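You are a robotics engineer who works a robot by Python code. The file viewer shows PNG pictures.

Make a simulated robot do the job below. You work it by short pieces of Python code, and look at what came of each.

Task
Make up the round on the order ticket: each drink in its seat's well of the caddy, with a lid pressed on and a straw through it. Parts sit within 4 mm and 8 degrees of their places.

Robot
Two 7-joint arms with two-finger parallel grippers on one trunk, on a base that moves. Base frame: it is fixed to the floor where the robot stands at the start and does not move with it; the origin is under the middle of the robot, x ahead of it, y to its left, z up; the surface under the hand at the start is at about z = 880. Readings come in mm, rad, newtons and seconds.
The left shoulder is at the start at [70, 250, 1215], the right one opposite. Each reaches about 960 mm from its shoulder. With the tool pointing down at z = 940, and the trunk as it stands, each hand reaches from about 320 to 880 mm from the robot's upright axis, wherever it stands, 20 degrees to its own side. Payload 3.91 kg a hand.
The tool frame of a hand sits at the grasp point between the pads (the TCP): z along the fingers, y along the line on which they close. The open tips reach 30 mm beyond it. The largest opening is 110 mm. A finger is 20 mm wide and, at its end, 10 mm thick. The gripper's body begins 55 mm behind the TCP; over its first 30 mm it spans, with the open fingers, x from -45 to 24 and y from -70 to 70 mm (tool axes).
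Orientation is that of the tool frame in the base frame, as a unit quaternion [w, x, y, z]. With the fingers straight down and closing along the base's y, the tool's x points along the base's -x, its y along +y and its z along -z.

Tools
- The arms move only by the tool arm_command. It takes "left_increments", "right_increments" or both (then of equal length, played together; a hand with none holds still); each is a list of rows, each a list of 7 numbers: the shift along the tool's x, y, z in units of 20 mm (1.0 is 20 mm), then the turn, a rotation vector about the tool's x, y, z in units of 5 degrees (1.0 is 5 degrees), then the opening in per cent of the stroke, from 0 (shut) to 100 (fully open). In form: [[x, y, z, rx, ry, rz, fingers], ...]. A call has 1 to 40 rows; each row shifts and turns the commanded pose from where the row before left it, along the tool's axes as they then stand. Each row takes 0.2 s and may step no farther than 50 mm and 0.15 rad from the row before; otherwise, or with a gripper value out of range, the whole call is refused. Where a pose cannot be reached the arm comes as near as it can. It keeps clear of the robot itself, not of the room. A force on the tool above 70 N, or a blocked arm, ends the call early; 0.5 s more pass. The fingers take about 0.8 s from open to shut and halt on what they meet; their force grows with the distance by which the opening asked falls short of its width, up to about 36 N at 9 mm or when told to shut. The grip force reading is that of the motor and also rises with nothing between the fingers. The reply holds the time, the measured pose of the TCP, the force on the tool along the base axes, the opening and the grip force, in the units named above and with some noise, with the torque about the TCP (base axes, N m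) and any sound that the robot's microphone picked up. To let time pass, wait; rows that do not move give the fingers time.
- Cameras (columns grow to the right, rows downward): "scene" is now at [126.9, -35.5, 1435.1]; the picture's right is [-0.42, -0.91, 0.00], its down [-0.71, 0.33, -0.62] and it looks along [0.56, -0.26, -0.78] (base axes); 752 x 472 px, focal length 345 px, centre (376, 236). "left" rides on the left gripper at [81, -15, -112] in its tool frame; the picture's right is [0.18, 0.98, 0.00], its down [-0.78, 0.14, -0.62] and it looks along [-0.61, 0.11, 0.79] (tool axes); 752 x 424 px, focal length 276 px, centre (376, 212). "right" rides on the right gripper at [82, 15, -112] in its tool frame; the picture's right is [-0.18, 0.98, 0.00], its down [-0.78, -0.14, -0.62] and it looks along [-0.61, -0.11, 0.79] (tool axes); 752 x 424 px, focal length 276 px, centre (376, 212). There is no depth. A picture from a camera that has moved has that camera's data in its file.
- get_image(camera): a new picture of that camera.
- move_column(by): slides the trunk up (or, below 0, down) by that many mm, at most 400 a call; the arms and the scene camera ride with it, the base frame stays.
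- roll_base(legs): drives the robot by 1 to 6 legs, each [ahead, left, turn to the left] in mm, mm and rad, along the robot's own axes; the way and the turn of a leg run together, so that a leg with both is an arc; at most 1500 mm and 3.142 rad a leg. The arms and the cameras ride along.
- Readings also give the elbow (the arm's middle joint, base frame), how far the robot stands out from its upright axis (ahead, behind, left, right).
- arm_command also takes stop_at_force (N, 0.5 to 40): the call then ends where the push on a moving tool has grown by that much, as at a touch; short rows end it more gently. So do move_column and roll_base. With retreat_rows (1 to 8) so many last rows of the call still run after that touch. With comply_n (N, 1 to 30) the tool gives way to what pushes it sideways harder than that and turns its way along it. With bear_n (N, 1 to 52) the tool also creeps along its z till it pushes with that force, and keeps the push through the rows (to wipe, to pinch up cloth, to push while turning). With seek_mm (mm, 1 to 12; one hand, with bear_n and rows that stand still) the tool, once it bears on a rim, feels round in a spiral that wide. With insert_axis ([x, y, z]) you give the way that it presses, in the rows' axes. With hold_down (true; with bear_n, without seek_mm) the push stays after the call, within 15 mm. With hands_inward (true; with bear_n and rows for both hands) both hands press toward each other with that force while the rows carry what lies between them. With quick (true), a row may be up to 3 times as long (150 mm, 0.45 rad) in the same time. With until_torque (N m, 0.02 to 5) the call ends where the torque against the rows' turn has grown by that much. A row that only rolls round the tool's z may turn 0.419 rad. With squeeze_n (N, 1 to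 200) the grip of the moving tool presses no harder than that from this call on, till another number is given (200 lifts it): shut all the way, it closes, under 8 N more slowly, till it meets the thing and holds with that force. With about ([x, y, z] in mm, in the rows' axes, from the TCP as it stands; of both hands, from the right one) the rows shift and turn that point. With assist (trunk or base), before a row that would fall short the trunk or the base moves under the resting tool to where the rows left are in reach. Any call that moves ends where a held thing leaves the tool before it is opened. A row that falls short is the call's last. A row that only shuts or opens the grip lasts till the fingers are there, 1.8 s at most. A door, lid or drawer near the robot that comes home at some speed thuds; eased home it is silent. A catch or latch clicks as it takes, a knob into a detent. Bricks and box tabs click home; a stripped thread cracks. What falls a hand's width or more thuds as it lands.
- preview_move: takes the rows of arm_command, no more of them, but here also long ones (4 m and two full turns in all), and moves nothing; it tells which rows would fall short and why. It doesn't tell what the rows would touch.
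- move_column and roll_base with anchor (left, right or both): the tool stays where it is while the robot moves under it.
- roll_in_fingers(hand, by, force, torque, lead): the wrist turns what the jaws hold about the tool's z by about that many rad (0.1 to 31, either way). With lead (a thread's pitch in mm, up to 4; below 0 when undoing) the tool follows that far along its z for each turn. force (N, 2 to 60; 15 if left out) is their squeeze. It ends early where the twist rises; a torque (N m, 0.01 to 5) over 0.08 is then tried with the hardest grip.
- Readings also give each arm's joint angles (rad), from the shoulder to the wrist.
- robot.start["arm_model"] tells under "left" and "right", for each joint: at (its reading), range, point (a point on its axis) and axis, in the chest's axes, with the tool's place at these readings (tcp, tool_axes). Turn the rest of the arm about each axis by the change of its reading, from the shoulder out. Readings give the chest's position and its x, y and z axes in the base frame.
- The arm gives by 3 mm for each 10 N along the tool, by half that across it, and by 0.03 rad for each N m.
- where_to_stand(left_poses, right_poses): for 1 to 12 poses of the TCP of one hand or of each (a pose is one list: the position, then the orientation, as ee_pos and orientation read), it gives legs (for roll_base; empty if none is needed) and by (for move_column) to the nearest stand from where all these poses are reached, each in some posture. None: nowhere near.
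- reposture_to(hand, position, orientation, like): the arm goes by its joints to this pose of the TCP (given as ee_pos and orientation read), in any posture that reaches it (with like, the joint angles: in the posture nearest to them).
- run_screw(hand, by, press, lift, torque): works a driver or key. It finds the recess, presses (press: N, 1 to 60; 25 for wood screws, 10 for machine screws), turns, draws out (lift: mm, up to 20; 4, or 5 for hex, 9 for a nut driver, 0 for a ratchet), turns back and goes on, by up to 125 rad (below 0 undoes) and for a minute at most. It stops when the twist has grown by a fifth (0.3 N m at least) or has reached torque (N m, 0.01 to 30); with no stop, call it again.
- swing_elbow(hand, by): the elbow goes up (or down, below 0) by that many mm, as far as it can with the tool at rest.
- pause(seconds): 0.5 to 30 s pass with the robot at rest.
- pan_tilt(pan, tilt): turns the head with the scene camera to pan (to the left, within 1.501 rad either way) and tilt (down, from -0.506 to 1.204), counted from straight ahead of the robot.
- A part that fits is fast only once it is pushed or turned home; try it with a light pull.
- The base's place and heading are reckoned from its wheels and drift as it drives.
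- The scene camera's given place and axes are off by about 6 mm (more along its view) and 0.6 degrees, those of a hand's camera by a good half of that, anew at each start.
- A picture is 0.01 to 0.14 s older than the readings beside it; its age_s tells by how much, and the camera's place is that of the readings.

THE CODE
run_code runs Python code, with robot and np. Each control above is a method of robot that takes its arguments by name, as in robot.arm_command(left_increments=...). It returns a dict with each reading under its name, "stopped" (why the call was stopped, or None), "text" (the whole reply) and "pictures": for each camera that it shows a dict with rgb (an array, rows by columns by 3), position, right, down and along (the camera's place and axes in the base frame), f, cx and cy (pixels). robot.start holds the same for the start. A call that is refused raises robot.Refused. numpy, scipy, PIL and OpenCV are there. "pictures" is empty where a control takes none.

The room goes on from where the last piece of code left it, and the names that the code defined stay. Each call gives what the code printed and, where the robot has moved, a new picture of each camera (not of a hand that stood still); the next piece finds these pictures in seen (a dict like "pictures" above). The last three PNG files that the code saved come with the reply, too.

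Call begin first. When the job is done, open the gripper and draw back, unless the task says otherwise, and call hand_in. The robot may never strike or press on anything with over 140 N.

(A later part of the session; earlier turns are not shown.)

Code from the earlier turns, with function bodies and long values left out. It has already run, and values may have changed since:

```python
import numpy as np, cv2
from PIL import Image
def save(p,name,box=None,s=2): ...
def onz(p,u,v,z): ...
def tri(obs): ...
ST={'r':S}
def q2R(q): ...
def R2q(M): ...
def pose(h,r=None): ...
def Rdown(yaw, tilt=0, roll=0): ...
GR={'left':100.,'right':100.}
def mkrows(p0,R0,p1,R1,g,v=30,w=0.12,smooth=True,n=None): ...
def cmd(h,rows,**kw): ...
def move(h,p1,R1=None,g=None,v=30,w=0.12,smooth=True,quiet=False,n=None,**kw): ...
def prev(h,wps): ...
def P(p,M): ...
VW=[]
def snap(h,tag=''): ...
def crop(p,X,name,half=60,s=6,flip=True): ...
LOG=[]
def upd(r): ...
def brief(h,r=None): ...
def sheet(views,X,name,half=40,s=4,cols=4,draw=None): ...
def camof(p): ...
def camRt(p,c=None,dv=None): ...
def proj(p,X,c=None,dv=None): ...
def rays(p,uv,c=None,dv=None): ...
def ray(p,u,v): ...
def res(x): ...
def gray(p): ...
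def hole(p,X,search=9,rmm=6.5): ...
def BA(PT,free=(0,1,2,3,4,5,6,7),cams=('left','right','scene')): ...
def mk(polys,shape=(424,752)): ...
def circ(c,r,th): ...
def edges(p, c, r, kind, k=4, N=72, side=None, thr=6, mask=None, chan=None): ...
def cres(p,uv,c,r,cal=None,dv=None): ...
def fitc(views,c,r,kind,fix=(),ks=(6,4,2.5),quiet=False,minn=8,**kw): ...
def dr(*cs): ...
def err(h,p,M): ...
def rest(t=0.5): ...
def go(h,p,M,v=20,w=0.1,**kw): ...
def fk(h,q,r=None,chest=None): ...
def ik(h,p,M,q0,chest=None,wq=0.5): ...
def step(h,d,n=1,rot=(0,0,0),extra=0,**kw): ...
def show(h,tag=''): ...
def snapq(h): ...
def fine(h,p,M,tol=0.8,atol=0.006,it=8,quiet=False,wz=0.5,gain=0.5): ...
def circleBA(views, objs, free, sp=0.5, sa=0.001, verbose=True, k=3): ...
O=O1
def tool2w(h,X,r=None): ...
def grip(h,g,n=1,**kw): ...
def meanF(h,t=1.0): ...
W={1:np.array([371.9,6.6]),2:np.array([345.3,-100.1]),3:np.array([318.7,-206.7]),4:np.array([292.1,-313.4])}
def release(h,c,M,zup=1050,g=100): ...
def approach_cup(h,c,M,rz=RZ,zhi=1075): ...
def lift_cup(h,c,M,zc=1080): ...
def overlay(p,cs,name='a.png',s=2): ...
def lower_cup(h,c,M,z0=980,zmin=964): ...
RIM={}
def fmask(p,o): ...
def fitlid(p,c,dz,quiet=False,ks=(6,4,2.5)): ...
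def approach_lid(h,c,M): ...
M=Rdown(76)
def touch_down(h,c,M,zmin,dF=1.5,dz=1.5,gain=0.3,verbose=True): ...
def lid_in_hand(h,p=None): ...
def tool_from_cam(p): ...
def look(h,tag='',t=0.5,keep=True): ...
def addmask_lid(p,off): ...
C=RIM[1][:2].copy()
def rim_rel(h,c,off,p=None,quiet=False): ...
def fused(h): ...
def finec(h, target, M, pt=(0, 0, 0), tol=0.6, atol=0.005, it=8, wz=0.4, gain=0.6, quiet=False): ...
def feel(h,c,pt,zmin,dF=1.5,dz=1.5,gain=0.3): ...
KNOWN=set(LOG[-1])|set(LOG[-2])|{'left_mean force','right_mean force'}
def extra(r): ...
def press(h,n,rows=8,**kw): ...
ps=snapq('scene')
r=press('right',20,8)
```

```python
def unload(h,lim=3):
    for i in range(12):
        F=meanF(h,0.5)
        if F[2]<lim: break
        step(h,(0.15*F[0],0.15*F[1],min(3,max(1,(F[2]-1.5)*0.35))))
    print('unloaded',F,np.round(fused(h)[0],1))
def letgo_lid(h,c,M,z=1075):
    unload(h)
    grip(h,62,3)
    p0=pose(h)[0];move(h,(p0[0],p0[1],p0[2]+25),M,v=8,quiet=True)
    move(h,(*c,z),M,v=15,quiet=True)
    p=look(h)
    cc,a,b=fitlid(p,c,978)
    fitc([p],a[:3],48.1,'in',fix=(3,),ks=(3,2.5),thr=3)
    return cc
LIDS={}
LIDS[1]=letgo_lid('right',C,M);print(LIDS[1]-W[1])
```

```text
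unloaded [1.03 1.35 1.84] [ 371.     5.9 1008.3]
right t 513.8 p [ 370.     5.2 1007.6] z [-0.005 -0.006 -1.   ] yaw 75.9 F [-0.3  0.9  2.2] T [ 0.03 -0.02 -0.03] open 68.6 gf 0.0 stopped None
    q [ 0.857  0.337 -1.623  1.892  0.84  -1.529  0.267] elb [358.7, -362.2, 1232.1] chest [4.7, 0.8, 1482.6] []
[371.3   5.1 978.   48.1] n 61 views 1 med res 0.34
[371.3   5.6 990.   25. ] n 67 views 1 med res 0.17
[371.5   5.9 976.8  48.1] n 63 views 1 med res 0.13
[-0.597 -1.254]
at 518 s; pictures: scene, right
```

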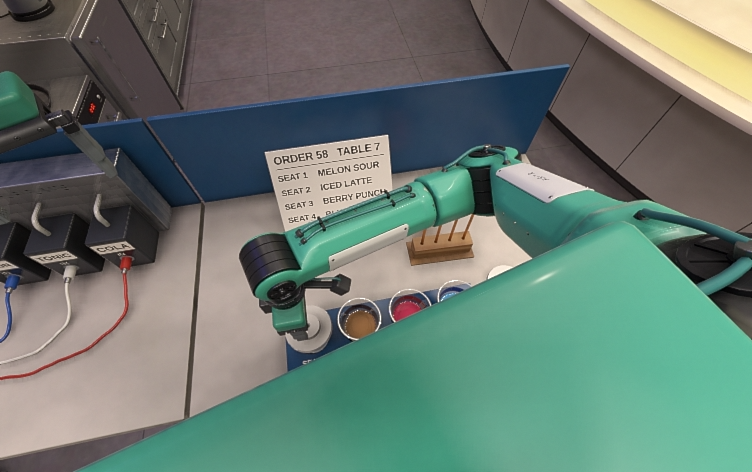

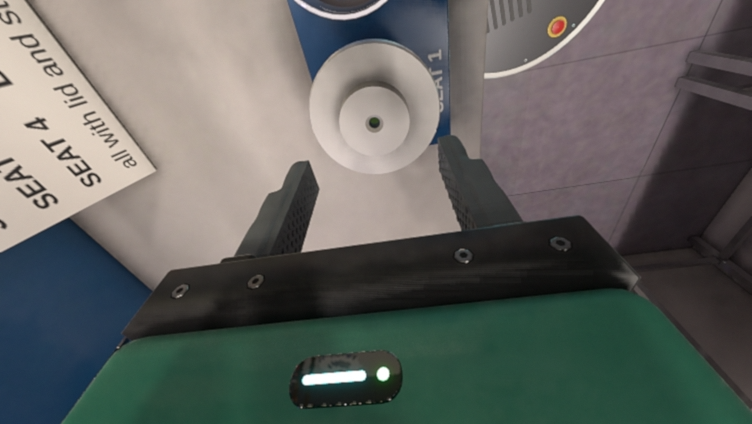

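```python
def pick_lid(h,c,M,zup=1060):
    c=approach_lid(h,c,M)
    assert touch_down(h,c,M,917,verbose=False);print('touch',np.round(fused(h)[0],1))
    grip(h,50,2)
    grip(h,0,3,squeeze_n=20)
    assert 46<ST['r'][h+'_opening']<52
    move(h,(*c,945),M,v=6,quiet=True)
    move(h,(*c,zup),M,v=15,quiet=True)
    return lid_in_hand(h,look(h))
LD=O['dD'][:2]
prev('right',[((345,-150,1070),M),((310,-310,1070),M),((*LD,1070),M),((*LD,922),M),((*LD,1060),M),((310,-310,1060),M),((*W[2],1060),M),((*W[2],1005),M)])
move('right',(310,-310,1070),M,v=18)
move('right',(*LD,1070),M,v=18)
move('right',(*LD,1010),M,v=15,quiet=True)
off=pick_lid('right',LD,M)
```

```text
every row is in reach
right t 523.8 p [ 312.3 -312.1 1069.2] z [ 0.002  0.007 -1.   ] yaw 76.2 F [-0.3 -0.4 -0.3] T [-0.03 -0.02 -0.01] open 68.6 gf 0.0 stopped None
    q [ 0.826  1.288 -1.576  2.361  0.883 -1.232 -0.136] elb [164.7, -626.1, 1390.2] chest [4.1, 0.1, 1482.3] []
right t 527.1 p [ 300.2 -478.7 1071.2] z [-0.004 -0.001 -1.   ] yaw 75.9 F [-0.2 -0.7  0.2] T [ 0.   -0.01 -0.03] open 68.6 gf 0.0 stopped None
    q [ 0.778  1.653 -1.55   2.19   1.11  -0.929 -0.63 ] elb [60.1, -649.3, 1492.5] chest [3.7, -0.4, 1482.3] []
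[ 299.2 -480.2  891.8   48.1] n 72 views 1 med res 0.21
[ 299.1 -480.3  903.8   25. ] n 68 views 1 med res 0.09
fine 4 err [-0.4  0.2 -0.6] [-0.007  0.002 -0.006]
[ 298.9 -479.   891.8   48.1] n 54 views 1 med res 0.14
[ 298.8 -479.1  903.8   25. ] n 57 views 1 med res 0.07
fine 1 err [-0.   0.   0.5] [0.    0.    0.002]
right t 536.3 p [ 299.  -479.4  926.5] z [ 0.  0. -1.] yaw 75.9 F [ 0.5 -0.7 -0.2] T [0.03 0.01 0.01] open 68.6 gf 0.1 stopped None
    q [ 0.677  1.375 -1.712  1.88   0.906 -0.707 -0.49 ] elb [127.9, -638.7, 1406.8] chest [4.9, -0.5, 1484.4] []
touch [ 297.6 -479.   920.9]
right t 542.6 p [ 297.5 -478.6  921.2] z [ 0.  0. -1.] yaw 75.9 F [-1.3  0.4  4.9] T [-0.02 -0.02  0.01] open 55.7 gf 0.1 stopped None
    q [ 0.67   1.365 -1.714  1.862  0.901 -0.696 -0.489] elb [129.7, -638.8, 1405.4] chest [3.8, -1.2, 1485.5] []
right t 544.2 p [ 299.6 -478.9  920.3] z [ 0.  0. -1.] yaw 75.9 F [-1.1 -1.3  9.1] T [0.11 0.33 0.11] open 50.4 gf 21.8 stopped None
    q [ 0.67   1.365 -1.712  1.862  0.902 -0.7   -0.487] elb [131.8, -637.3, 1402.5] chest [3.6, -1.5, 1485.5] []
in tool: disc [-1.2 -0.2 30. ] knob [-1.1  0.  18. ] free z: disc [-1.1 -0.2 29.6] knob [-0.9  0.  17.5]
at 549 s; pictures: scene, right
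```

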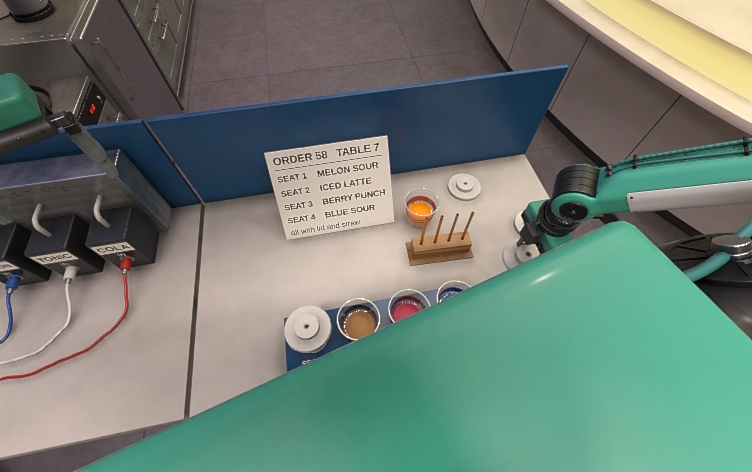

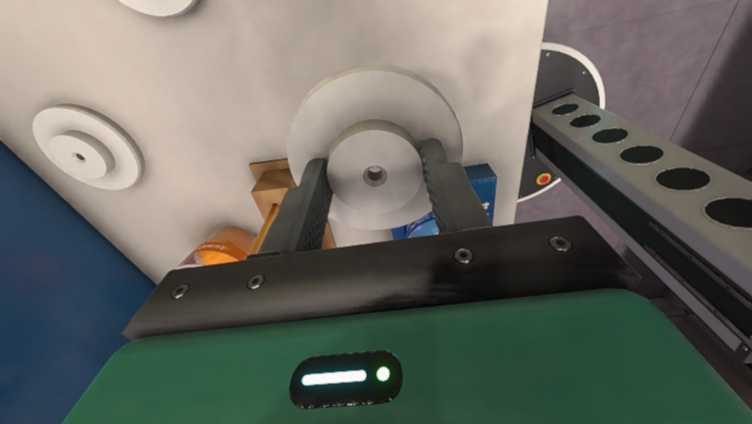

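```python
def place_lid(h,k,off,M):
    C=RIM[k][:2].copy();ahead=-M[:2,0]
    move(h,(*(C+45*ahead),1065),M,v=16,quiet=True)
    _,x,p=rim_rel(h,C,off)
    assert np.linalg.norm(x[:2]-C)<2.5
    C=(2*C+x[:2])/3;pt=np.r_[off,38]
    move(h,(*C,1050),M,v=10,quiet=True)
    move(h,(*C,1026),M,v=8,quiet=True)
    finec(h,(*C,1021-38),M,pt,tol=0.7,it=6)
    ok=feel(h,C,pt,1005,dF=2)
    return C,pt,fused(h)[0][2]
move('right',(305,-315,1062),M,v=16)
C,pt,z=place_lid('right',2,off,M)
```

```text
right t 552.7 p [ 306.6 -314.5 1061.8] z [-0.003  0.    -1.   ] yaw 75.7 F [-0.8 -1.2  0.4] T [-0.03  0.    0.  ] open 50.3 gf 20.9 stopped None
    q [ 0.813  1.286 -1.599  2.347  0.857 -1.213 -0.122] elb [163.2, -627.3, 1392.4] chest [5.0, -0.8, 1484.9] []
rim [346.1 -99. ] n 49 lid [ 357.1  -56.2 1025.1] need [-11.1 -42.9] read-cam [-0.9 -0.5 -0.6] tilt [ 0.004 -0.004]
finec 2 err [-0.4  0.4  0.2] [-0.001  0.002  0.005]
z 1019.9 off [-0.5 -2.1] F [-0.33 -0.37  0.03] T [0.02, -0.01, 0.01]
z 1017.8 off [ 0.1 -0.5] F [-0.22 -0.05 -0.25] T [-0.03, 0.0, -0.02]
z 1015.9 off [-0.2  0. ] F [0.04 0.24 0.27] T [-0.01, -0.04, -0.01]
z 1012.6 off [ 0.8 -0. ] F [ 0.09 -0.04 -0.21] T [0.02, 0.0, -0.01]
z 1012.9 off [-0.2 -0.9] F [ 0.08 -0.15  0.09] T [0.01, 0.02, -0.04]
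z 1010.1 off [-0.7  1.1] F [ 0.08  0.03 -0.21] T [0.01, 0.02, -0.04]
z 1010.6 off [-0.3  0.5] F [ 0.07 -0.66 -0.01] T [0.01, -0.01, 0.01]
z 1008.8 off [-0.4 -1. ] F [-0.06  0.05 -0.1 ] T [-0.01, -0.02, 0.02]
z 1008.6 off [-0.6  1.2] F [-0.08  1.11  2.43] T [0.05, -0.01, -0.03]
at 574 s; pictures: scene, right
```

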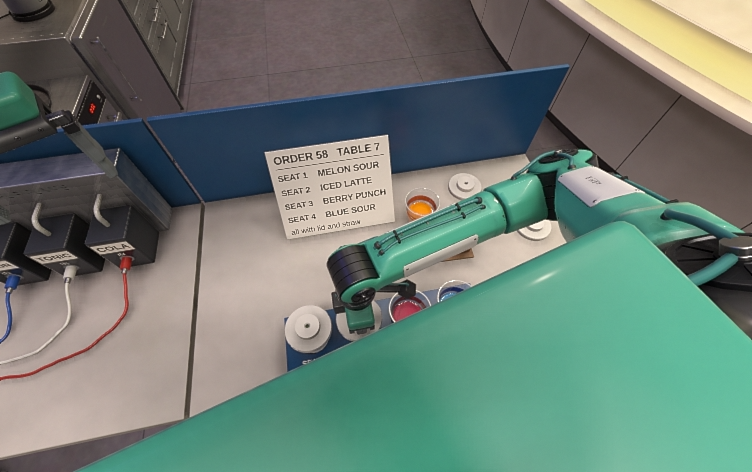

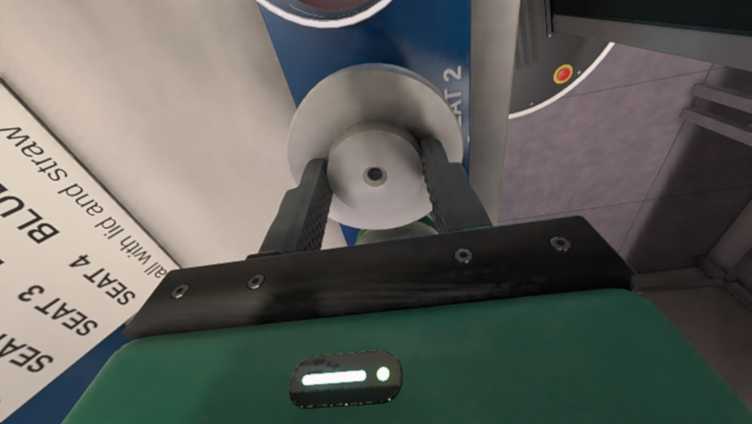

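```python
def press_and_test(h):
    press(h,10,6);press(h,20,8)
    unload(h)
    z0=fused(h)[0][2]
    for i in range(7):
        step(h,(0,0,1.8));F=meanF(h,1.5);pe,_=fused(h);print('pull',np.round(pe,1),F,extra(ST['r']))
        if pe[2]>z0+3 or F[2]<-4: break
    ok=F[2]<-0.8
    step(h,(0,0,-(pe[2]-z0)),n=3)
    press(h,10,6);press(h,16,6)
    return ok
ok=press_and_test('right');print('holds',ok)
if ok: LIDS[2]=letgo_lid('right',C,M);print(LIDS[2]-W[2])
```

```text
bear 10 p [ 345.1  -99.1 1008.5] F [0.36, -0.6, 9.26] [-0.2, -0.4, 10.3] T [-0.02, 0.07, 0.01] tilt [0.002 0.004] stopped None {}
bear 20 p [ 345.2  -99.8 1007.9] F [-0.21, -1.7, 18.93] [-0.3, -1.0, 20.6] T [0.03, 0.06, -0.04] tilt [ 0.001 -0.001] stopped None {}
unloaded [-0.53  1.25  1.81] [ 346.3  -99.3 1008.6]
pull [ 344.5 -100.4 1009.3] [ 0.04  0.07 -1.39] {}
pull [ 344.5  -99.9 1010.9] [-0.13 -0.08 -1.29] {}
pull [ 345.6 -100.2 1011.9] [ 0.15 -0.09 -1.22] {}
bear 10 p [ 344.8  -99.3 1007.8] F [-0.22, -1.55, 8.84] [0.0, -1.8, 8.6] T [0.04, 0.01, 0.0] tilt [-0.001 -0.002] stopped None {}
bear 16 p [ 344.8  -99.2 1007.8] F [-0.45, -2.18, 14.64] [0.0, -2.4, 17.8] T [-0.05, 0.07, 0.02] tilt [-0.001 -0.002] stopped None {}
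holds True
unloaded [0.35 0.09 1.71] [ 344.8  -99.2 1007.9]
right t 594.1 p [ 344.9  -98.8 1008.6] z [-0.    -0.003 -1.   ] yaw 75.8 F [ 0.2 -0.4  1.4] T [ 0.02 -0.01  0.  ] open 68.5 gf 0.3 stopped None
    q [ 0.82   0.618 -1.634  2.094  0.784 -1.47   0.218] elb [317.8, -467.8, 1249.5] chest [6.6, 0.2, 1481.9] []
[346.2 -98.7 978.   48.1] n 62 views 1 med res 0.17
[346.1 -98.9 990.   25. ] n 70 views 1 med res 0.08
[346.2 -98.6 977.7  48.1] n 62 views 1 med res 0.10
[0.844 1.274]
at 597 s; pictures: scene, right
```

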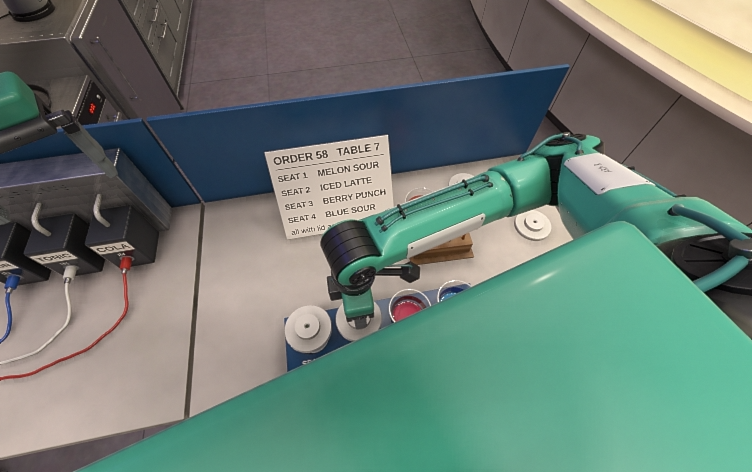

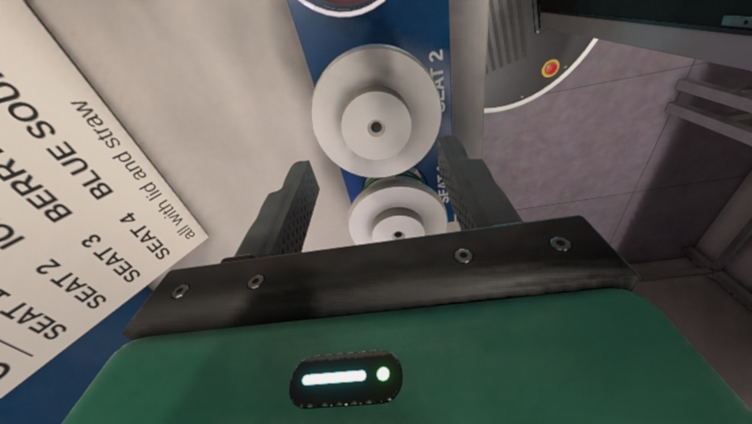

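```python
LC=O['dC'][:2]
prev('right',[((305,-315,1070),M),((315,-520,1070),M),((*LC,1050),M),((*LC,922),M),((*LC,1060),M)])
move('right',(305,-315,1070),M,v=18,quiet=True)
move('right',(315,-520,1070),M,v=20,quiet=True)
move('right',(*LC,1010),M,v=18)
off=pick_lid('right',LC,M)
```

```text
every row is in reach
right t 609.9 p [ 413.3 -649.1 1010. ] z [ 0.  0. -1.] yaw 75.8 F [ 0.7 -0.8  0.7] T [-0.02 -0.01  0.01] open 68.4 gf 0.0 stopped None
    q [ 0.822  1.44  -1.506  1.482  1.527 -0.883 -1.267] elb [122.1, -644.9, 1436.5] chest [5.0, -2.1, 1484.2] []
[ 414.1 -650.4  891.8   48.1] n 71 views 1 med res 0.40
[ 414.1 -650.7  903.8   25. ] n 72 views 1 med res 0.22
fine 1 err [-0.7  0.3  0.1] [-0.003 -0.003 -0.003]
[ 412.2 -650.4  891.8   48.1] n 54 views 1 med res 0.25
[ 412.2 -650.6  903.8   25. ] n 56 views 1 med res 0.10
fine 3 err [-0.5 -0.4  0.5] [-0.003  0.003 -0.003]
right t 616.9 p [ 413.3 -650.1  926.5] z [ 0.003  0.002 -1.   ] yaw 76.2 F [-0.3 -0.7  0. ] T [-0.01  0.03  0.01] open 68.4 gf 0.0 stopped None
    q [ 0.789  1.3   -1.621  1.302  1.585 -0.735 -1.33 ] elb [158.9, -631.1, 1389.8] chest [4.4, -1.2, 1480.3] []
touch [ 413.5 -650.4  921.2]
right t 623.4 p [ 413.8 -649.5  921.6] z [ 0.003 -0.    -1.   ] yaw 76.2 F [0.5 1.5 3.9] T [ 0.02  0.14 -0.03] open 55.1 gf 0.0 stopped None
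    q [ 0.78   1.286 -1.62   1.283  1.588 -0.726 -1.335] elb [161.0, -626.6, 1386.8] chest [4.2, 0.2, 1481.1] []
right t 624.6 p [ 413.6 -649.8  921.5] z [-0.001  0.002 -1.   ] yaw 76.2 F [ 0.6 -0.9  2.4] T [0.04 0.1  0.05] open 50.5 gf 21.0 stopped None
    q [ 0.78   1.285 -1.618  1.279  1.592 -0.731 -1.339] elb [161.8, -627.8, 1386.2] chest [4.3, -0.1, 1481.1] []
in tool: disc [-0.1  0.  30. ] knob [-0.1 -0.1 18. ] free z: disc [-0.   0.1 29.5] knob [-0.1 -0.1 18.1]
at 629 s; pictures: scene, right
```

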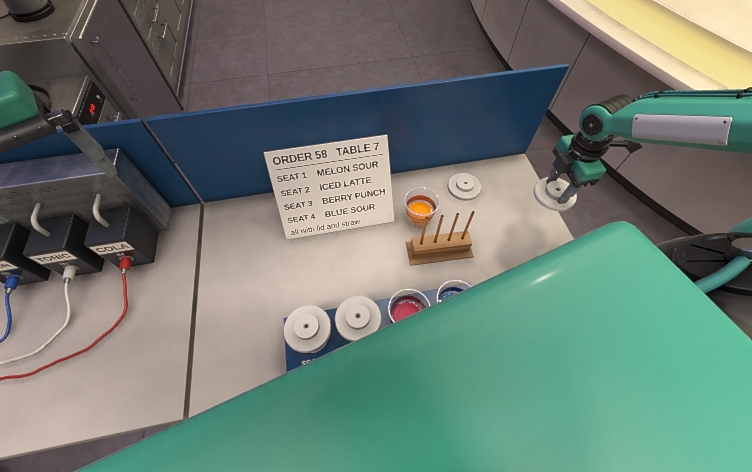

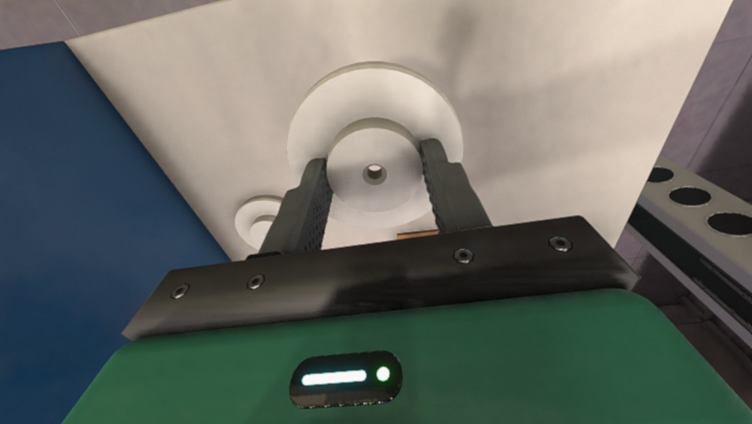

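```python
move('right',(315,-520,1062),M,v=18,quiet=True)
move('right',(305,-315,1062),M,v=18)
C,pt,z=place_lid('right',3,off,M)
if 1005<z<1010.5:
    ok=press_and_test('right');print('holds',ok)
    if ok: LIDS[3]=letgo_lid('right',C,M);print(LIDS[3]-W[3])
```

```text
right t 636.5 p [ 305.2 -312.9 1060.2] z [-0.005  0.004 -1.   ] yaw 75.9 F [-0.5  1.5  0.1] T [-0.01 -0.02 -0.01] open 50.4 gf 20.6 stopped None
    q [ 0.806  1.279 -1.593  2.349  0.853 -1.218 -0.12 ] elb [166.8, -628.7, 1391.8] chest [3.5, -0.3, 1482.8] []
rim [ 319.1 -207. ] n 48 lid [ 329.5 -162.7 1027.2] need [-10.4 -44.3] read-cam [-1.3 -1.3 -0.7] tilt [ 0.002 -0.002]
finec 3 err [-0.  -0.4  0.7] [ 0.002 -0.001  0.002]
z 1019.7 off [ 0.5 -0.5] F [ 0.23  0.13 -0.12] T [0.01, 0.02, 0.01]
z 1017.9 off [ 0.7 -1. ] F [ 0.18 -0.06 -0.22] T [0.0, 0.0, 0.06]
z 1017.1 off [ 0.6 -0.5] F [ 0.03 -0.06  0.08] T [0.03, 0.01, -0.01]
z 1014.7 off [ 1.1 -0.9] F [-0.24 -0.49 -0.33] T [0.01, 0.03, -0.01]
z 1014.3 off [-0.6  0.7] F [-0.25  0.2  -0.09] T [0.01, -0.01, 0.03]
z 1012.7 off [-0.7  1.4] F [-0.06  0.   -0.11] T [-0.01, -0.02, 0.01]
z 1012.5 off [-0.1 -0.1] F [ 0.41 -0.16  0.06] T [-0.02, 0.0, 0.01]
z 1010.3 off [0.1 0.6] F [-0.02  0.24 -0.1 ] T [-0.01, 0.03, 0.01]
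z 1007.9 off [-0.2  0.7] F [-0.19 -1.18  3.09] T [-0.04, 0.01, 0.01]
bear 10 p [ 318.4 -206.6 1007.8] F [-0.7, -2.05, 9.12] [-1.7, -1.7, 10.6] T [-0.03, 0.06, 0.01] tilt [-0.001 -0.001] stopped None {}
bear 20 p [ 318.4 -206.4 1007.7] F [-1.02, -3.05, 18.86] [-1.3, -2.2, 16.9] T [-0.06, 0.02, 0.03] tilt [-0.    -0.001] stopped None {}
unloaded [0.71 0.86 1.77] [ 318.4 -207.2 1008.5]
pull [ 318.8 -207.3 1009.4] [ 0.18 -0.1  -1.38] {}
pull [ 317.6 -207.  1009.5] [-0.11  0.09 -1.24] {}
pull [ 318.3 -209.  1011.8] [ 0.02  0.11 -1.29] {}
bear 10 p [ 318.8 -207.7 1007.5] F [-0.64, -1.29, 9.23] [-0.9, -0.1, 10.1] T [-0.03, 0.08, 0.01] tilt [-0.    -0.001] stopped None {}
bear 16 p [ 318.9 -207.4 1007.4] F [-0.91, -2.48, 15.02] [-0.3, -1.9, 18.7] T [-0.04, 0.02, 0.01] tilt [-0.    -0.002] stopped None {}
holds True
unloaded [2.06 0.21 2.04] [ 318.5 -207.2 1007.9]
right t 676.7 p [ 317.7 -208.9 1007.9] z [ 0.  0. -1.] yaw 75.9 F [-0.5 -0.4  1.9] T [ 0.03  0.04 -0.01] open 68.0 gf 0.0 stopped None
    q [ 0.77   0.93  -1.635  2.232  0.737 -1.342  0.094] elb [244.5, -559.2, 1297.9] chest [3.4, -0.5, 1481.1] []
[ 318.3 -207.3  978.    48.1] n 51 views 1 med res 0.20
[ 318.2 -207.4  990.    25. ] n 72 views 1 med res 0.06
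[ 318.  -207.6  978.8   48.1] n 50 views 1 med res 0.18
[-0.46  -0.673]
at 680 s; pictures: scene, right
```

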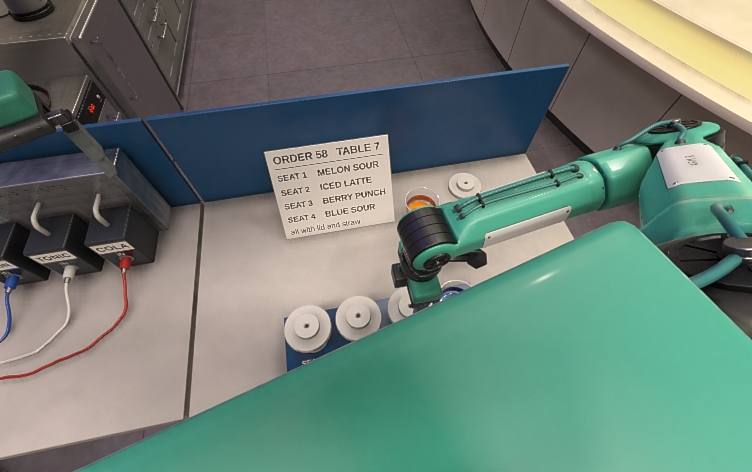

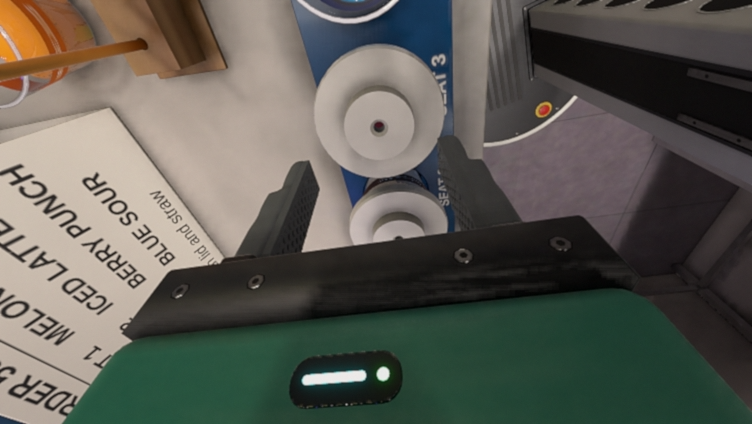

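```python
LB=O['dB'][:2]
pts=[onz(VW[18],605,5,880),onz(VW[18],562,165,880),onz(VW[19],119,143,880),onz(VW[19],290,240,880),onz(VW[17],575,182,880),onz(VW[17],745,97,880)]
nrm=np.array([np.cos(np.radians(-14)),np.sin(np.radians(-14))])
for q_ in pts: print(q_,(q_[:2]-LB)@nrm)
sheet([17,18,19,20],(*(LB+90*nrm),880),'a.png',90,2,4,lambda p:np.vstack([proj(p,[(*(LB+88*nrm+t*np.array([-nrm[1],nrm[0]])),880) for t in range(-150,150,10)])]))
```

```text
[ 697.752 -582.264  880.   ] 93.5972471914305
[ 662.368 -767.829  880.   ] 104.15657167710596
[ 646.322 -804.247  880.   ] 97.39739566206605
[ 708.25  -539.195  880.   ] 93.36355575981611
[ 729.92  -482.393  880.   ] 100.64852564133946
[ 773.663 -287.143  880.   ] 95.85684924085828
at 680 s; pictures: a.png
```

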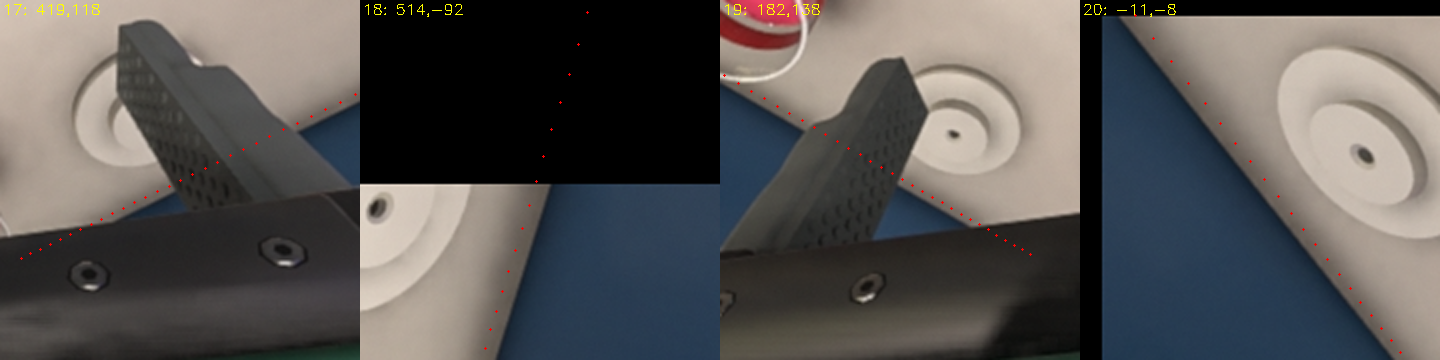

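```python
M2=Rdown(-14)
prev('right',[((305,-315,1075),M),((315,-520,1075),M),((450,-590,1090),Rdown(10)),((550,-570,1075),M2),((*LB,1060),M2),((*LB,922),M2)])
move('right',(305,-315,1075),M,v=18,quiet=True)
move('right',(315,-520,1075),M,v=20,quiet=True)
move('right',(450,-590,1090),Rdown(10),v=20,quiet=True)
move('right',(560,-565,1075),M2,v=18,quiet=True)
r=move('right',(*LB,1060),M2,v=5,smooth=False,stop_at_force=5)
```

```text
every row is in reach
right t 695.1 p [ 609.6 -552.6 1059.5] z [-0.004  0.002 -1.   ] yaw -14.0 F [-1.   1.1 -0.5] T [ 0.   -0.01 -0.02] open 68.0 gf 0.1 stopped None
    q [ 1.072  1.056 -1.419  1.215  1.44  -1.22   0.408] elb [260.8, -588.3, 1382.2] chest [5.3, -2.2, 1481.5] []
at 695 s; pictures: scene, right
```

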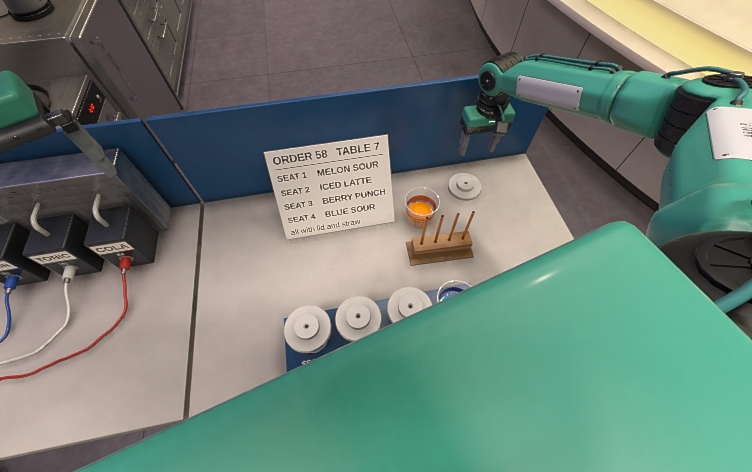

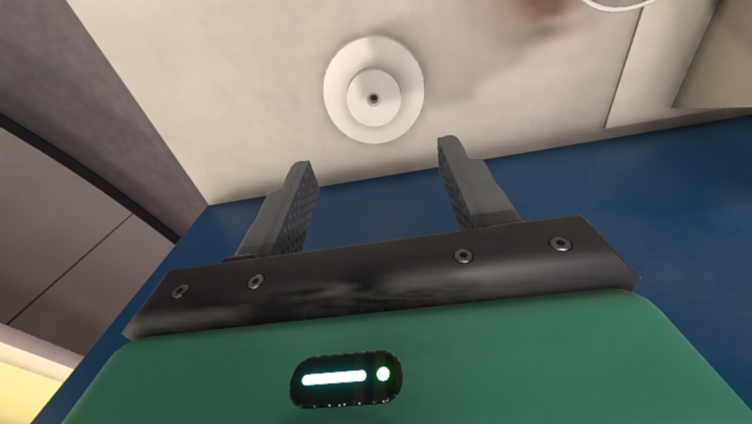

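```python
r=move('right',(*LB,990),M2,v=5,smooth=False,stop_at_force=5)
assert not r['stopped']
off=pick_lid('right',LB,M2,1070)
```

```text
right t 698.3 p [ 607.2 -554.8  988.1] z [-0.001 -0.01  -1.   ] yaw -14.1 F [-0.2  0.3  0.3] T [0.01 0.03 0.03] open 68.0 gf 0.0 stopped None
    q [ 0.974  0.97  -1.415  1.077  1.422 -1.112  0.363] elb [271.3, -570.5, 1349.7] chest [5.2, -2.2, 1481.5] []
[ 610.1 -553.8  891.8   48.1] n 66 views 1 med res 0.16
[ 610.  -553.8  903.8   25. ] n 66 views 1 med res 0.07
fine 0 err [-0.5 -0.1 -1.1] [0.001 0.004 0.   ]
[ 608.5 -554.   891.8   48.1] n 48 views 1 med res 0.39
[ 608.3 -554.1  903.8   25. ] n 52 views 1 med res 0.14
fine 4 err [-0.4  0.3 -1. ] [-0.002 -0.002  0.   ]
right t 704.6 p [ 609.2 -554.1  928. ] z [-0.002  0.002 -1.   ] yaw -14.0 F [ 0.   0.2 -0.7] T [0.   0.01 0.01] open 68.0 gf 0.1 stopped None
    q [ 0.913  0.866 -1.426  0.892  1.466 -1.023  0.269] elb [291.4, -542.2, 1316.2] chest [5.9, 0.0, 1480.7] []
touch [ 608.9 -554.6  920.9]
right t 712.1 p [ 608.9 -554.5  921.5] z [-0.002  0.    -1.   ] yaw -14.1 F [-1.6  0.3  5.7] T [-0.03  0.02  0.01] open 54.6 gf 0.1 stopped None
    q [ 0.904  0.845 -1.421  0.857  1.468 -1.016  0.253] elb [292.1, -536.6, 1309.9] chest [4.8, -0.7, 1481.2] []
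right t 713.1 p [ 609.2 -554.6  921.5] z [-0.002  0.    -1.   ] yaw -14.1 F [-1.4  0.7  6.6] T [-0.01  0.   -0.01] open 48.6 gf 21.3 stopped None
    q [ 0.904  0.843 -1.421  0.853  1.47  -1.016  0.251] elb [292.0, -535.9, 1311.2] chest [4.7, -0.7, 1481.2] []
in tool: disc [-0.5 -0.1 30. ] knob [-0.4 -0.1 18. ] free z: disc [-0.3 -0.  29.4] knob [-0.1 -0.  17.3]
at 718 s; pictures: scene, right
```

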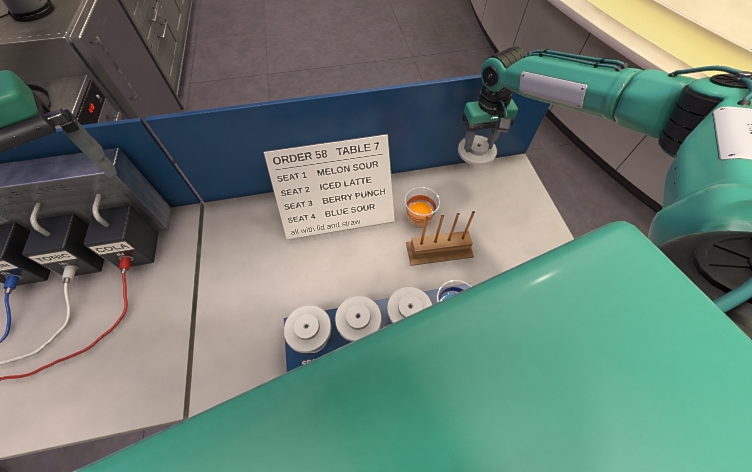

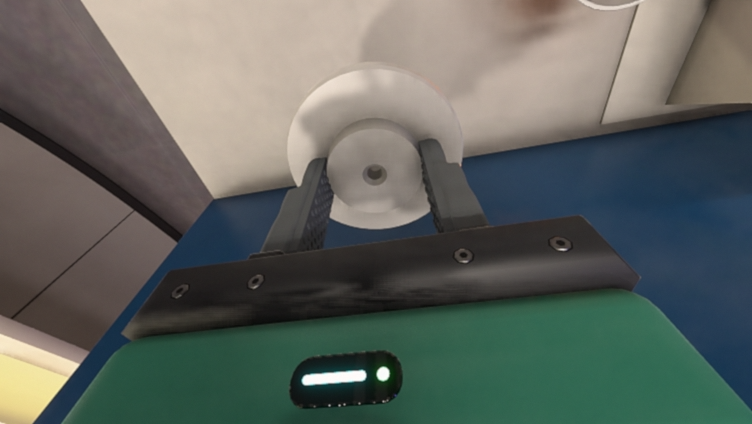

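```python
move('right',(450,-590,1075),Rdown(10),v=18,quiet=True)
move('right',(315,-520,1065),M,v=18,quiet=True)
move('right',(300,-380,1062),M,v=18)
off=lid_in_hand('right',look('right'))
C,pt,z=place_lid('right',4,off,M)
if 1005<z<1010.5:
    ok=press_and_test('right');print('holds',ok)
    if ok: LIDS[4]=letgo_lid('right',C,M);print(LIDS[4]-W[4])
```

```text
right t 727.7 p [ 300.7 -382.3 1064.7] z [ 0.003  0.002 -1.   ] yaw 76.2 F [-0.3  0.4  0.8] T [ 0.   -0.02  0.03] open 48.7 gf 20.8 stopped None
    q [ 0.929  1.477 -1.709  2.327  0.934 -1.079 -0.309] elb [114.6, -646.0, 1440.8] chest [3.2, -1.7, 1476.6] []
in tool: disc [-0.4 -0.3 30. ] knob [-0.3 -0.  18. ] free z: disc [-0.2 -0.2 29.2] knob [-0.1 -0.  17.5]
rim [ 292.7 -313.2] n 47 lid [ 303.2 -268.9 1024.2] need [-10.5 -44.3] read-cam [-0.3 -0.  -0.2] tilt [-0.004 -0.006]
finec 2 err [-0.2 -0.1  0.1] [-0.003 -0.002 -0.004]
z 1019.5 off [-0.6 -0.6] F [-0.15  0.1  -0.02] T [0.02, 0.01, 0.0]
z 1017.9 off [ 0.9 -0.2] F [ 0.29  0.21 -0.07] T [0.01, 0.0, -0.01]
z 1015.8 off [-0.9 -0. ] F [-0.08  0.19 -0.05] T [0.01, 0.03, 0.02]
z 1015.1 off [ 0.1 -0.5] F [-0.09 -0.18  0.33] T [-0.02, 0.01, -0.02]
z 1013.2 off [0.3 0.5] F [-0.24  0.27 -0.26] T [0.01, 0.0, -0.01]
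z 1012.6 off [0.5 0.4] F [-0.05  0.04  0.2 ] T [0.01, 0.02, 0.03]
z 1010.4 off [-0.3 -0.5] F [ 0.06  0.   -0.15] T [0.04, -0.02, 0.03]
z 1009.1 off [-0.6 -1. ] F [ 0.2  -0.19  0.11] T [-0.02, 0.03, 0.0]
z 1008.6 off [-0.1 -1. ] F [ 0.25 -0.21 -0.44] T [0.0, -0.02, -0.01]
z 1008.6 off [-0.2  0.5] F [-1.88 -1.77  6.46] T [-0.08, 0.02, -0.01]
bear 10 p [ 292.  -312.6 1008.5] F [-1.46, -1.85, 9.22] [-0.3, -0.1, 12.4] T [-0.07, -0.03, 0.02] tilt [-0.001  0.002] stopped None {}
bear 20 p [ 293.6 -313.1 1008.7] F [-1.49, -2.79, 18.72] [-0.8, -3.5, 18.9] T [-0.08, 0.04, 0.01] tilt [-0.    -0.001] stopped None {}
unloaded [0.82 1.4  1.62] [ 292.6 -313.7 1008. ]
pull [ 292.6 -313.2 1008.2] [-0.44 -0.25 -0.73] {}
pull [ 292.2 -313.2 1009.1] [-0.05  0.1  -1.29] {}
pull [ 293.  -313.6 1010.7] [ 0.13 -0.33 -1.19] {}
pull [ 293.  -313.4 1012.8] [ 0.25 -0.06 -1.2 ] {}
bear 10 p [ 293.3 -312.3 1008.6] F [-1.16, -1.6, 9.07] [-2.0, -0.8, 7.8] T [-0.03, 0.0, -0.02] tilt [-0.001  0.   ] stopped None {}
bear 16 p [ 293.4 -312.1 1008.5] F [-1.39, -2.48, 15.06] [-2.0, -1.3, 15.3] T [-0.03, 0.02, 0.01] tilt [-0.001 -0.001] stopped None {}
holds True
unloaded [1.71 0.22 1.87] [ 292.5 -313.1 1007.7]
right t 768.7 p [ 291.8 -314.  1007.7] z [-0.001  0.002 -1.   ] yaw 76.4 F [-0.9  0.5  0.9] T [ 0.01 -0.01  0.01] open 68.8 gf 0.4 stopped None
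    q [ 0.826  1.237 -1.747  2.281  0.74  -1.124 -0.061] elb [174.9, -620.8, 1371.0] chest [4.2, 0.9, 1476.5] []
[ 294.  -313.2  978.    48.1] n 60 views 1 med res 0.25
[ 293.9 -313.3  990.    25. ] n 72 views 1 med res 0.13
[ 293.8 -313.5  979.    48.1] n 56 views 1 med res 0.19
[1.865 0.138]
at 772 s; pictures: scene, right
```

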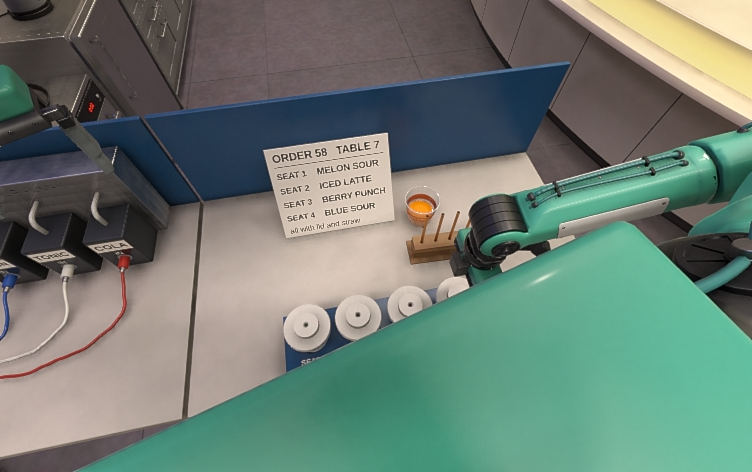

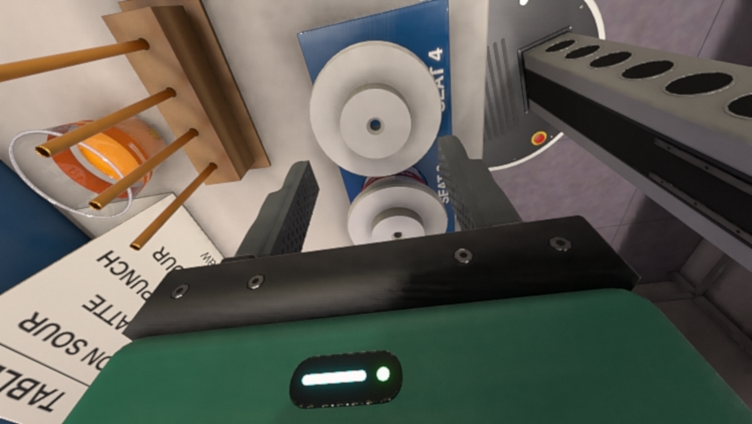

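```python
n0=len(VW)
wps=[((330,-330,1120),Rdown(30)),((420,-350,1130),Rdown(-14)),((470,-330,1130),Rdown(76)),((500,-390,1130),Rdown(140))]
prev('right',wps)
ims=[]
for p_,M_ in wps:
    move('right',p_,M_,v=18,w=0.12);ims.append(look('right')['rgb'])
Image.fromarray(np.vstack([np.hstack(ims[:2]),np.hstack(ims[2:4])])).save('a.png')
print(n0)
for z in (1130,1150,1170): prev('right',[((420,-300,z),M),((*W[3],z),M),((*W[4],z),M)])
```

```text
every row is in reach
right t 774.3 p [ 328.6 -329.9 1120.5] z [ 0.002 -0.008 -1.   ] yaw 30.1 F [-0.3 -1.1 -0.2] T [-0.02 -0.02 -0.03] open 68.7 gf 0.0 stopped None
    q [ 0.941  1.372 -1.506  2.416  1.054 -1.311  0.585] elb [148.7, -638.2, 1420.0] chest [4.4, 0.7, 1476.5] []
right t 777.2 p [ 421.  -348.8 1132.3] z [-0.002  0.002 -1.   ] yaw -14.1 F [ 0.   0.  -0.3] T [-0.01 -0.02  0.01] open 68.7 gf 0.0 stopped None
    q [ 1.014  1.274 -1.414  2.182  1.22  -1.356  1.178] elb [184.5, -624.9, 1408.6] chest [4.7, -0.4, 1477.0] []
right t 781.9 p [ 470.5 -330.5 1129.3] z [ 0.003 -0.    -1.   ] yaw 75.9 F [-0.4  0.   0.5] T [ 0.03  0.02 -0.01] open 68.7 gf 0.1 stopped None
    q [ 1.143  1.152 -1.51   2.059  1.253 -1.363 -0.391] elb [235.0, -606.6, 1407.3] chest [5.0, -0.3, 1476.6] []
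right t 785.7 p [ 499.9 -388.  1129.8] z [-0.007 -0.002 -1.   ] yaw 140.0 F [-0.3 -0.1  0.3] T [-0.02 -0.03  0.02] open 68.7 gf 0.0 stopped None
    q [ 1.208  1.204 -1.552  1.925  1.335 -1.319 -1.695] elb [221.0, -613.6, 1420.5] chest [5.1, -0.8, 1475.6] []
90
right hand would fall short: row 3 (row 3: joint 4 at its end (1 is at the shoulder); short by 24.0 mm and 0.0 rad; the last pose is in reach with the trunk moved by -350.0 mm; with assist the robot looks for a place from which the rows are in reach)
right hand would fall short: row 3 (row 3: joint 4 at its end (1 is at the shoulder); short by 86.0 mm and 0.0 rad; the last pose is in reach with the trunk moved by -300.0 mm; with assist the robot looks for a place from which the rows are in reach)
right hand would fall short: row 3 (row 3: joint 4 at its end (1 is at the shoulder); short by 111.0 mm and 0.0 rad; the last pose is in reach with the trunk moved by -300.0 mm; with assist the robot looks for a place from which the rows are in reach)
at 786 s; pictures: scene, right, a.png
```

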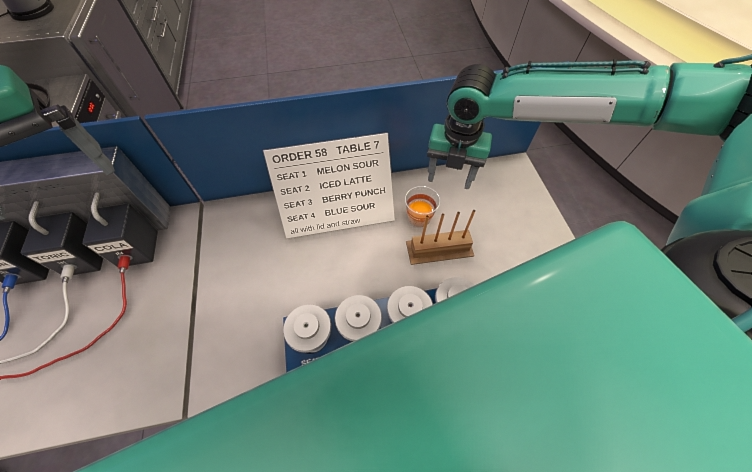

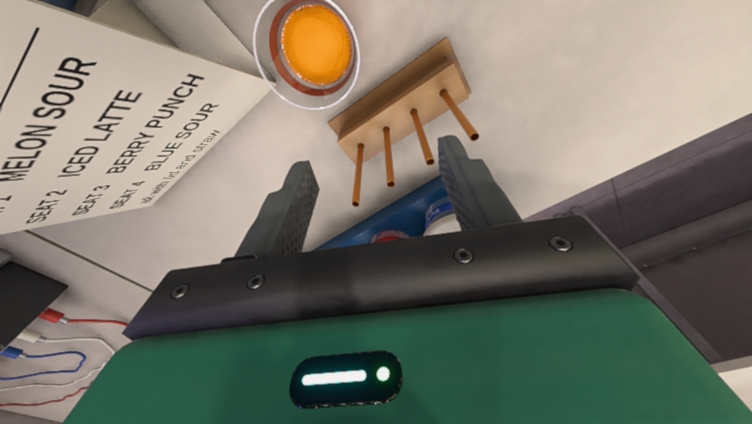

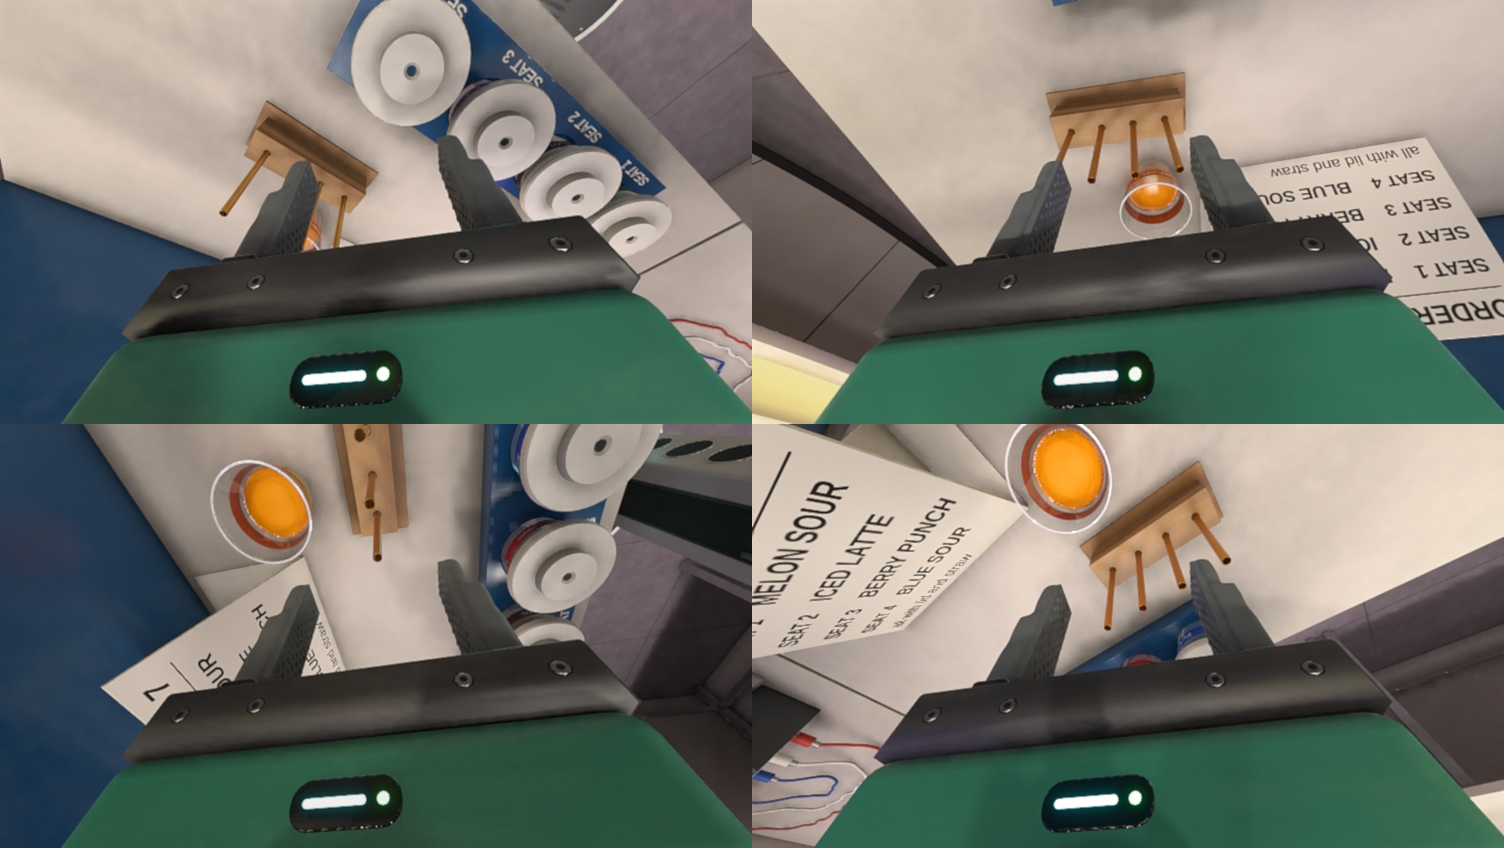

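```python
a,b,c_,d=VW[90:94]
tops={1:[(b,427.5,170),(c_,377,133),(d,355.5,204)],2:[(b,383,175.5),(c_,369.5,79),(d,390.5,184.5)],3:[(b,339,180.5),(c_,359,10),(d,430,162)],4:[(a,223.5,214),(d,475,137)]}
feet={1:[(a,344,198.5),(b,413,118),(c_,377,89),(d,361,146)],2:[(b,382,123),(c_,372,51),(d,387,129)],3:[(b,350,127),(d,414,111)],4:[(a,267,153),(b,320,131),(d,444,93)]}
SW={}
for k in tops:
    t=tri(tops[k]);f=tri(feet[k]);print(k,t,f);SW[k]=(t[0],f[0])
sheet([90,91,92,93,52,53,13,15],(SW[2][0]+SW[2][1])/2,'a.png',100,2,4,lambda p:proj(p,[x for k in SW for x in SW[k]]))
```

```text
1 (array([ 469.885, -325.352, 1048.117]), [array([-1.3, -0.6]), array([-0.4,  0.2]), array([-1. ,  0.6])]) (array([ 469.784, -325.035,  932.347]), [array([-0.1, -0.8]), array([-1.7,  0.4]), array([-0.1,  1.2]), array([-1.1,  0.7])])
2 (array([ 459.635, -359.378, 1048.215]), [array([-1.5, -0.6]), array([-0.5,  0.8]), array([-0.9,  0.4])]) (array([ 459.678, -359.263,  930.894]), [array([-2.3, -0.5]), array([-0.2,  0.2]), array([-2. ,  0.8])])
3 (array([ 449.471, -393.78 , 1047.822]), [array([-1.3, -0.2]), array([-0.2,  0.4]), array([-1. ,  0.3])]) (array([ 449.457, -394.065,  930.103]), [array([-1.5, -0.2]), array([-1.6,  0.5])])
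4 (array([ 438.387, -428.438, 1047.428]), [array([-0.8, -0.3]), array([-0.9,  0.4])]) (array([ 438.632, -427.66 ,  931.527]), [array([-0.1, -0. ]), array([-1.7, -0.1]), array([-2. ,  0.6])])
at 786 s; pictures: a.png
```

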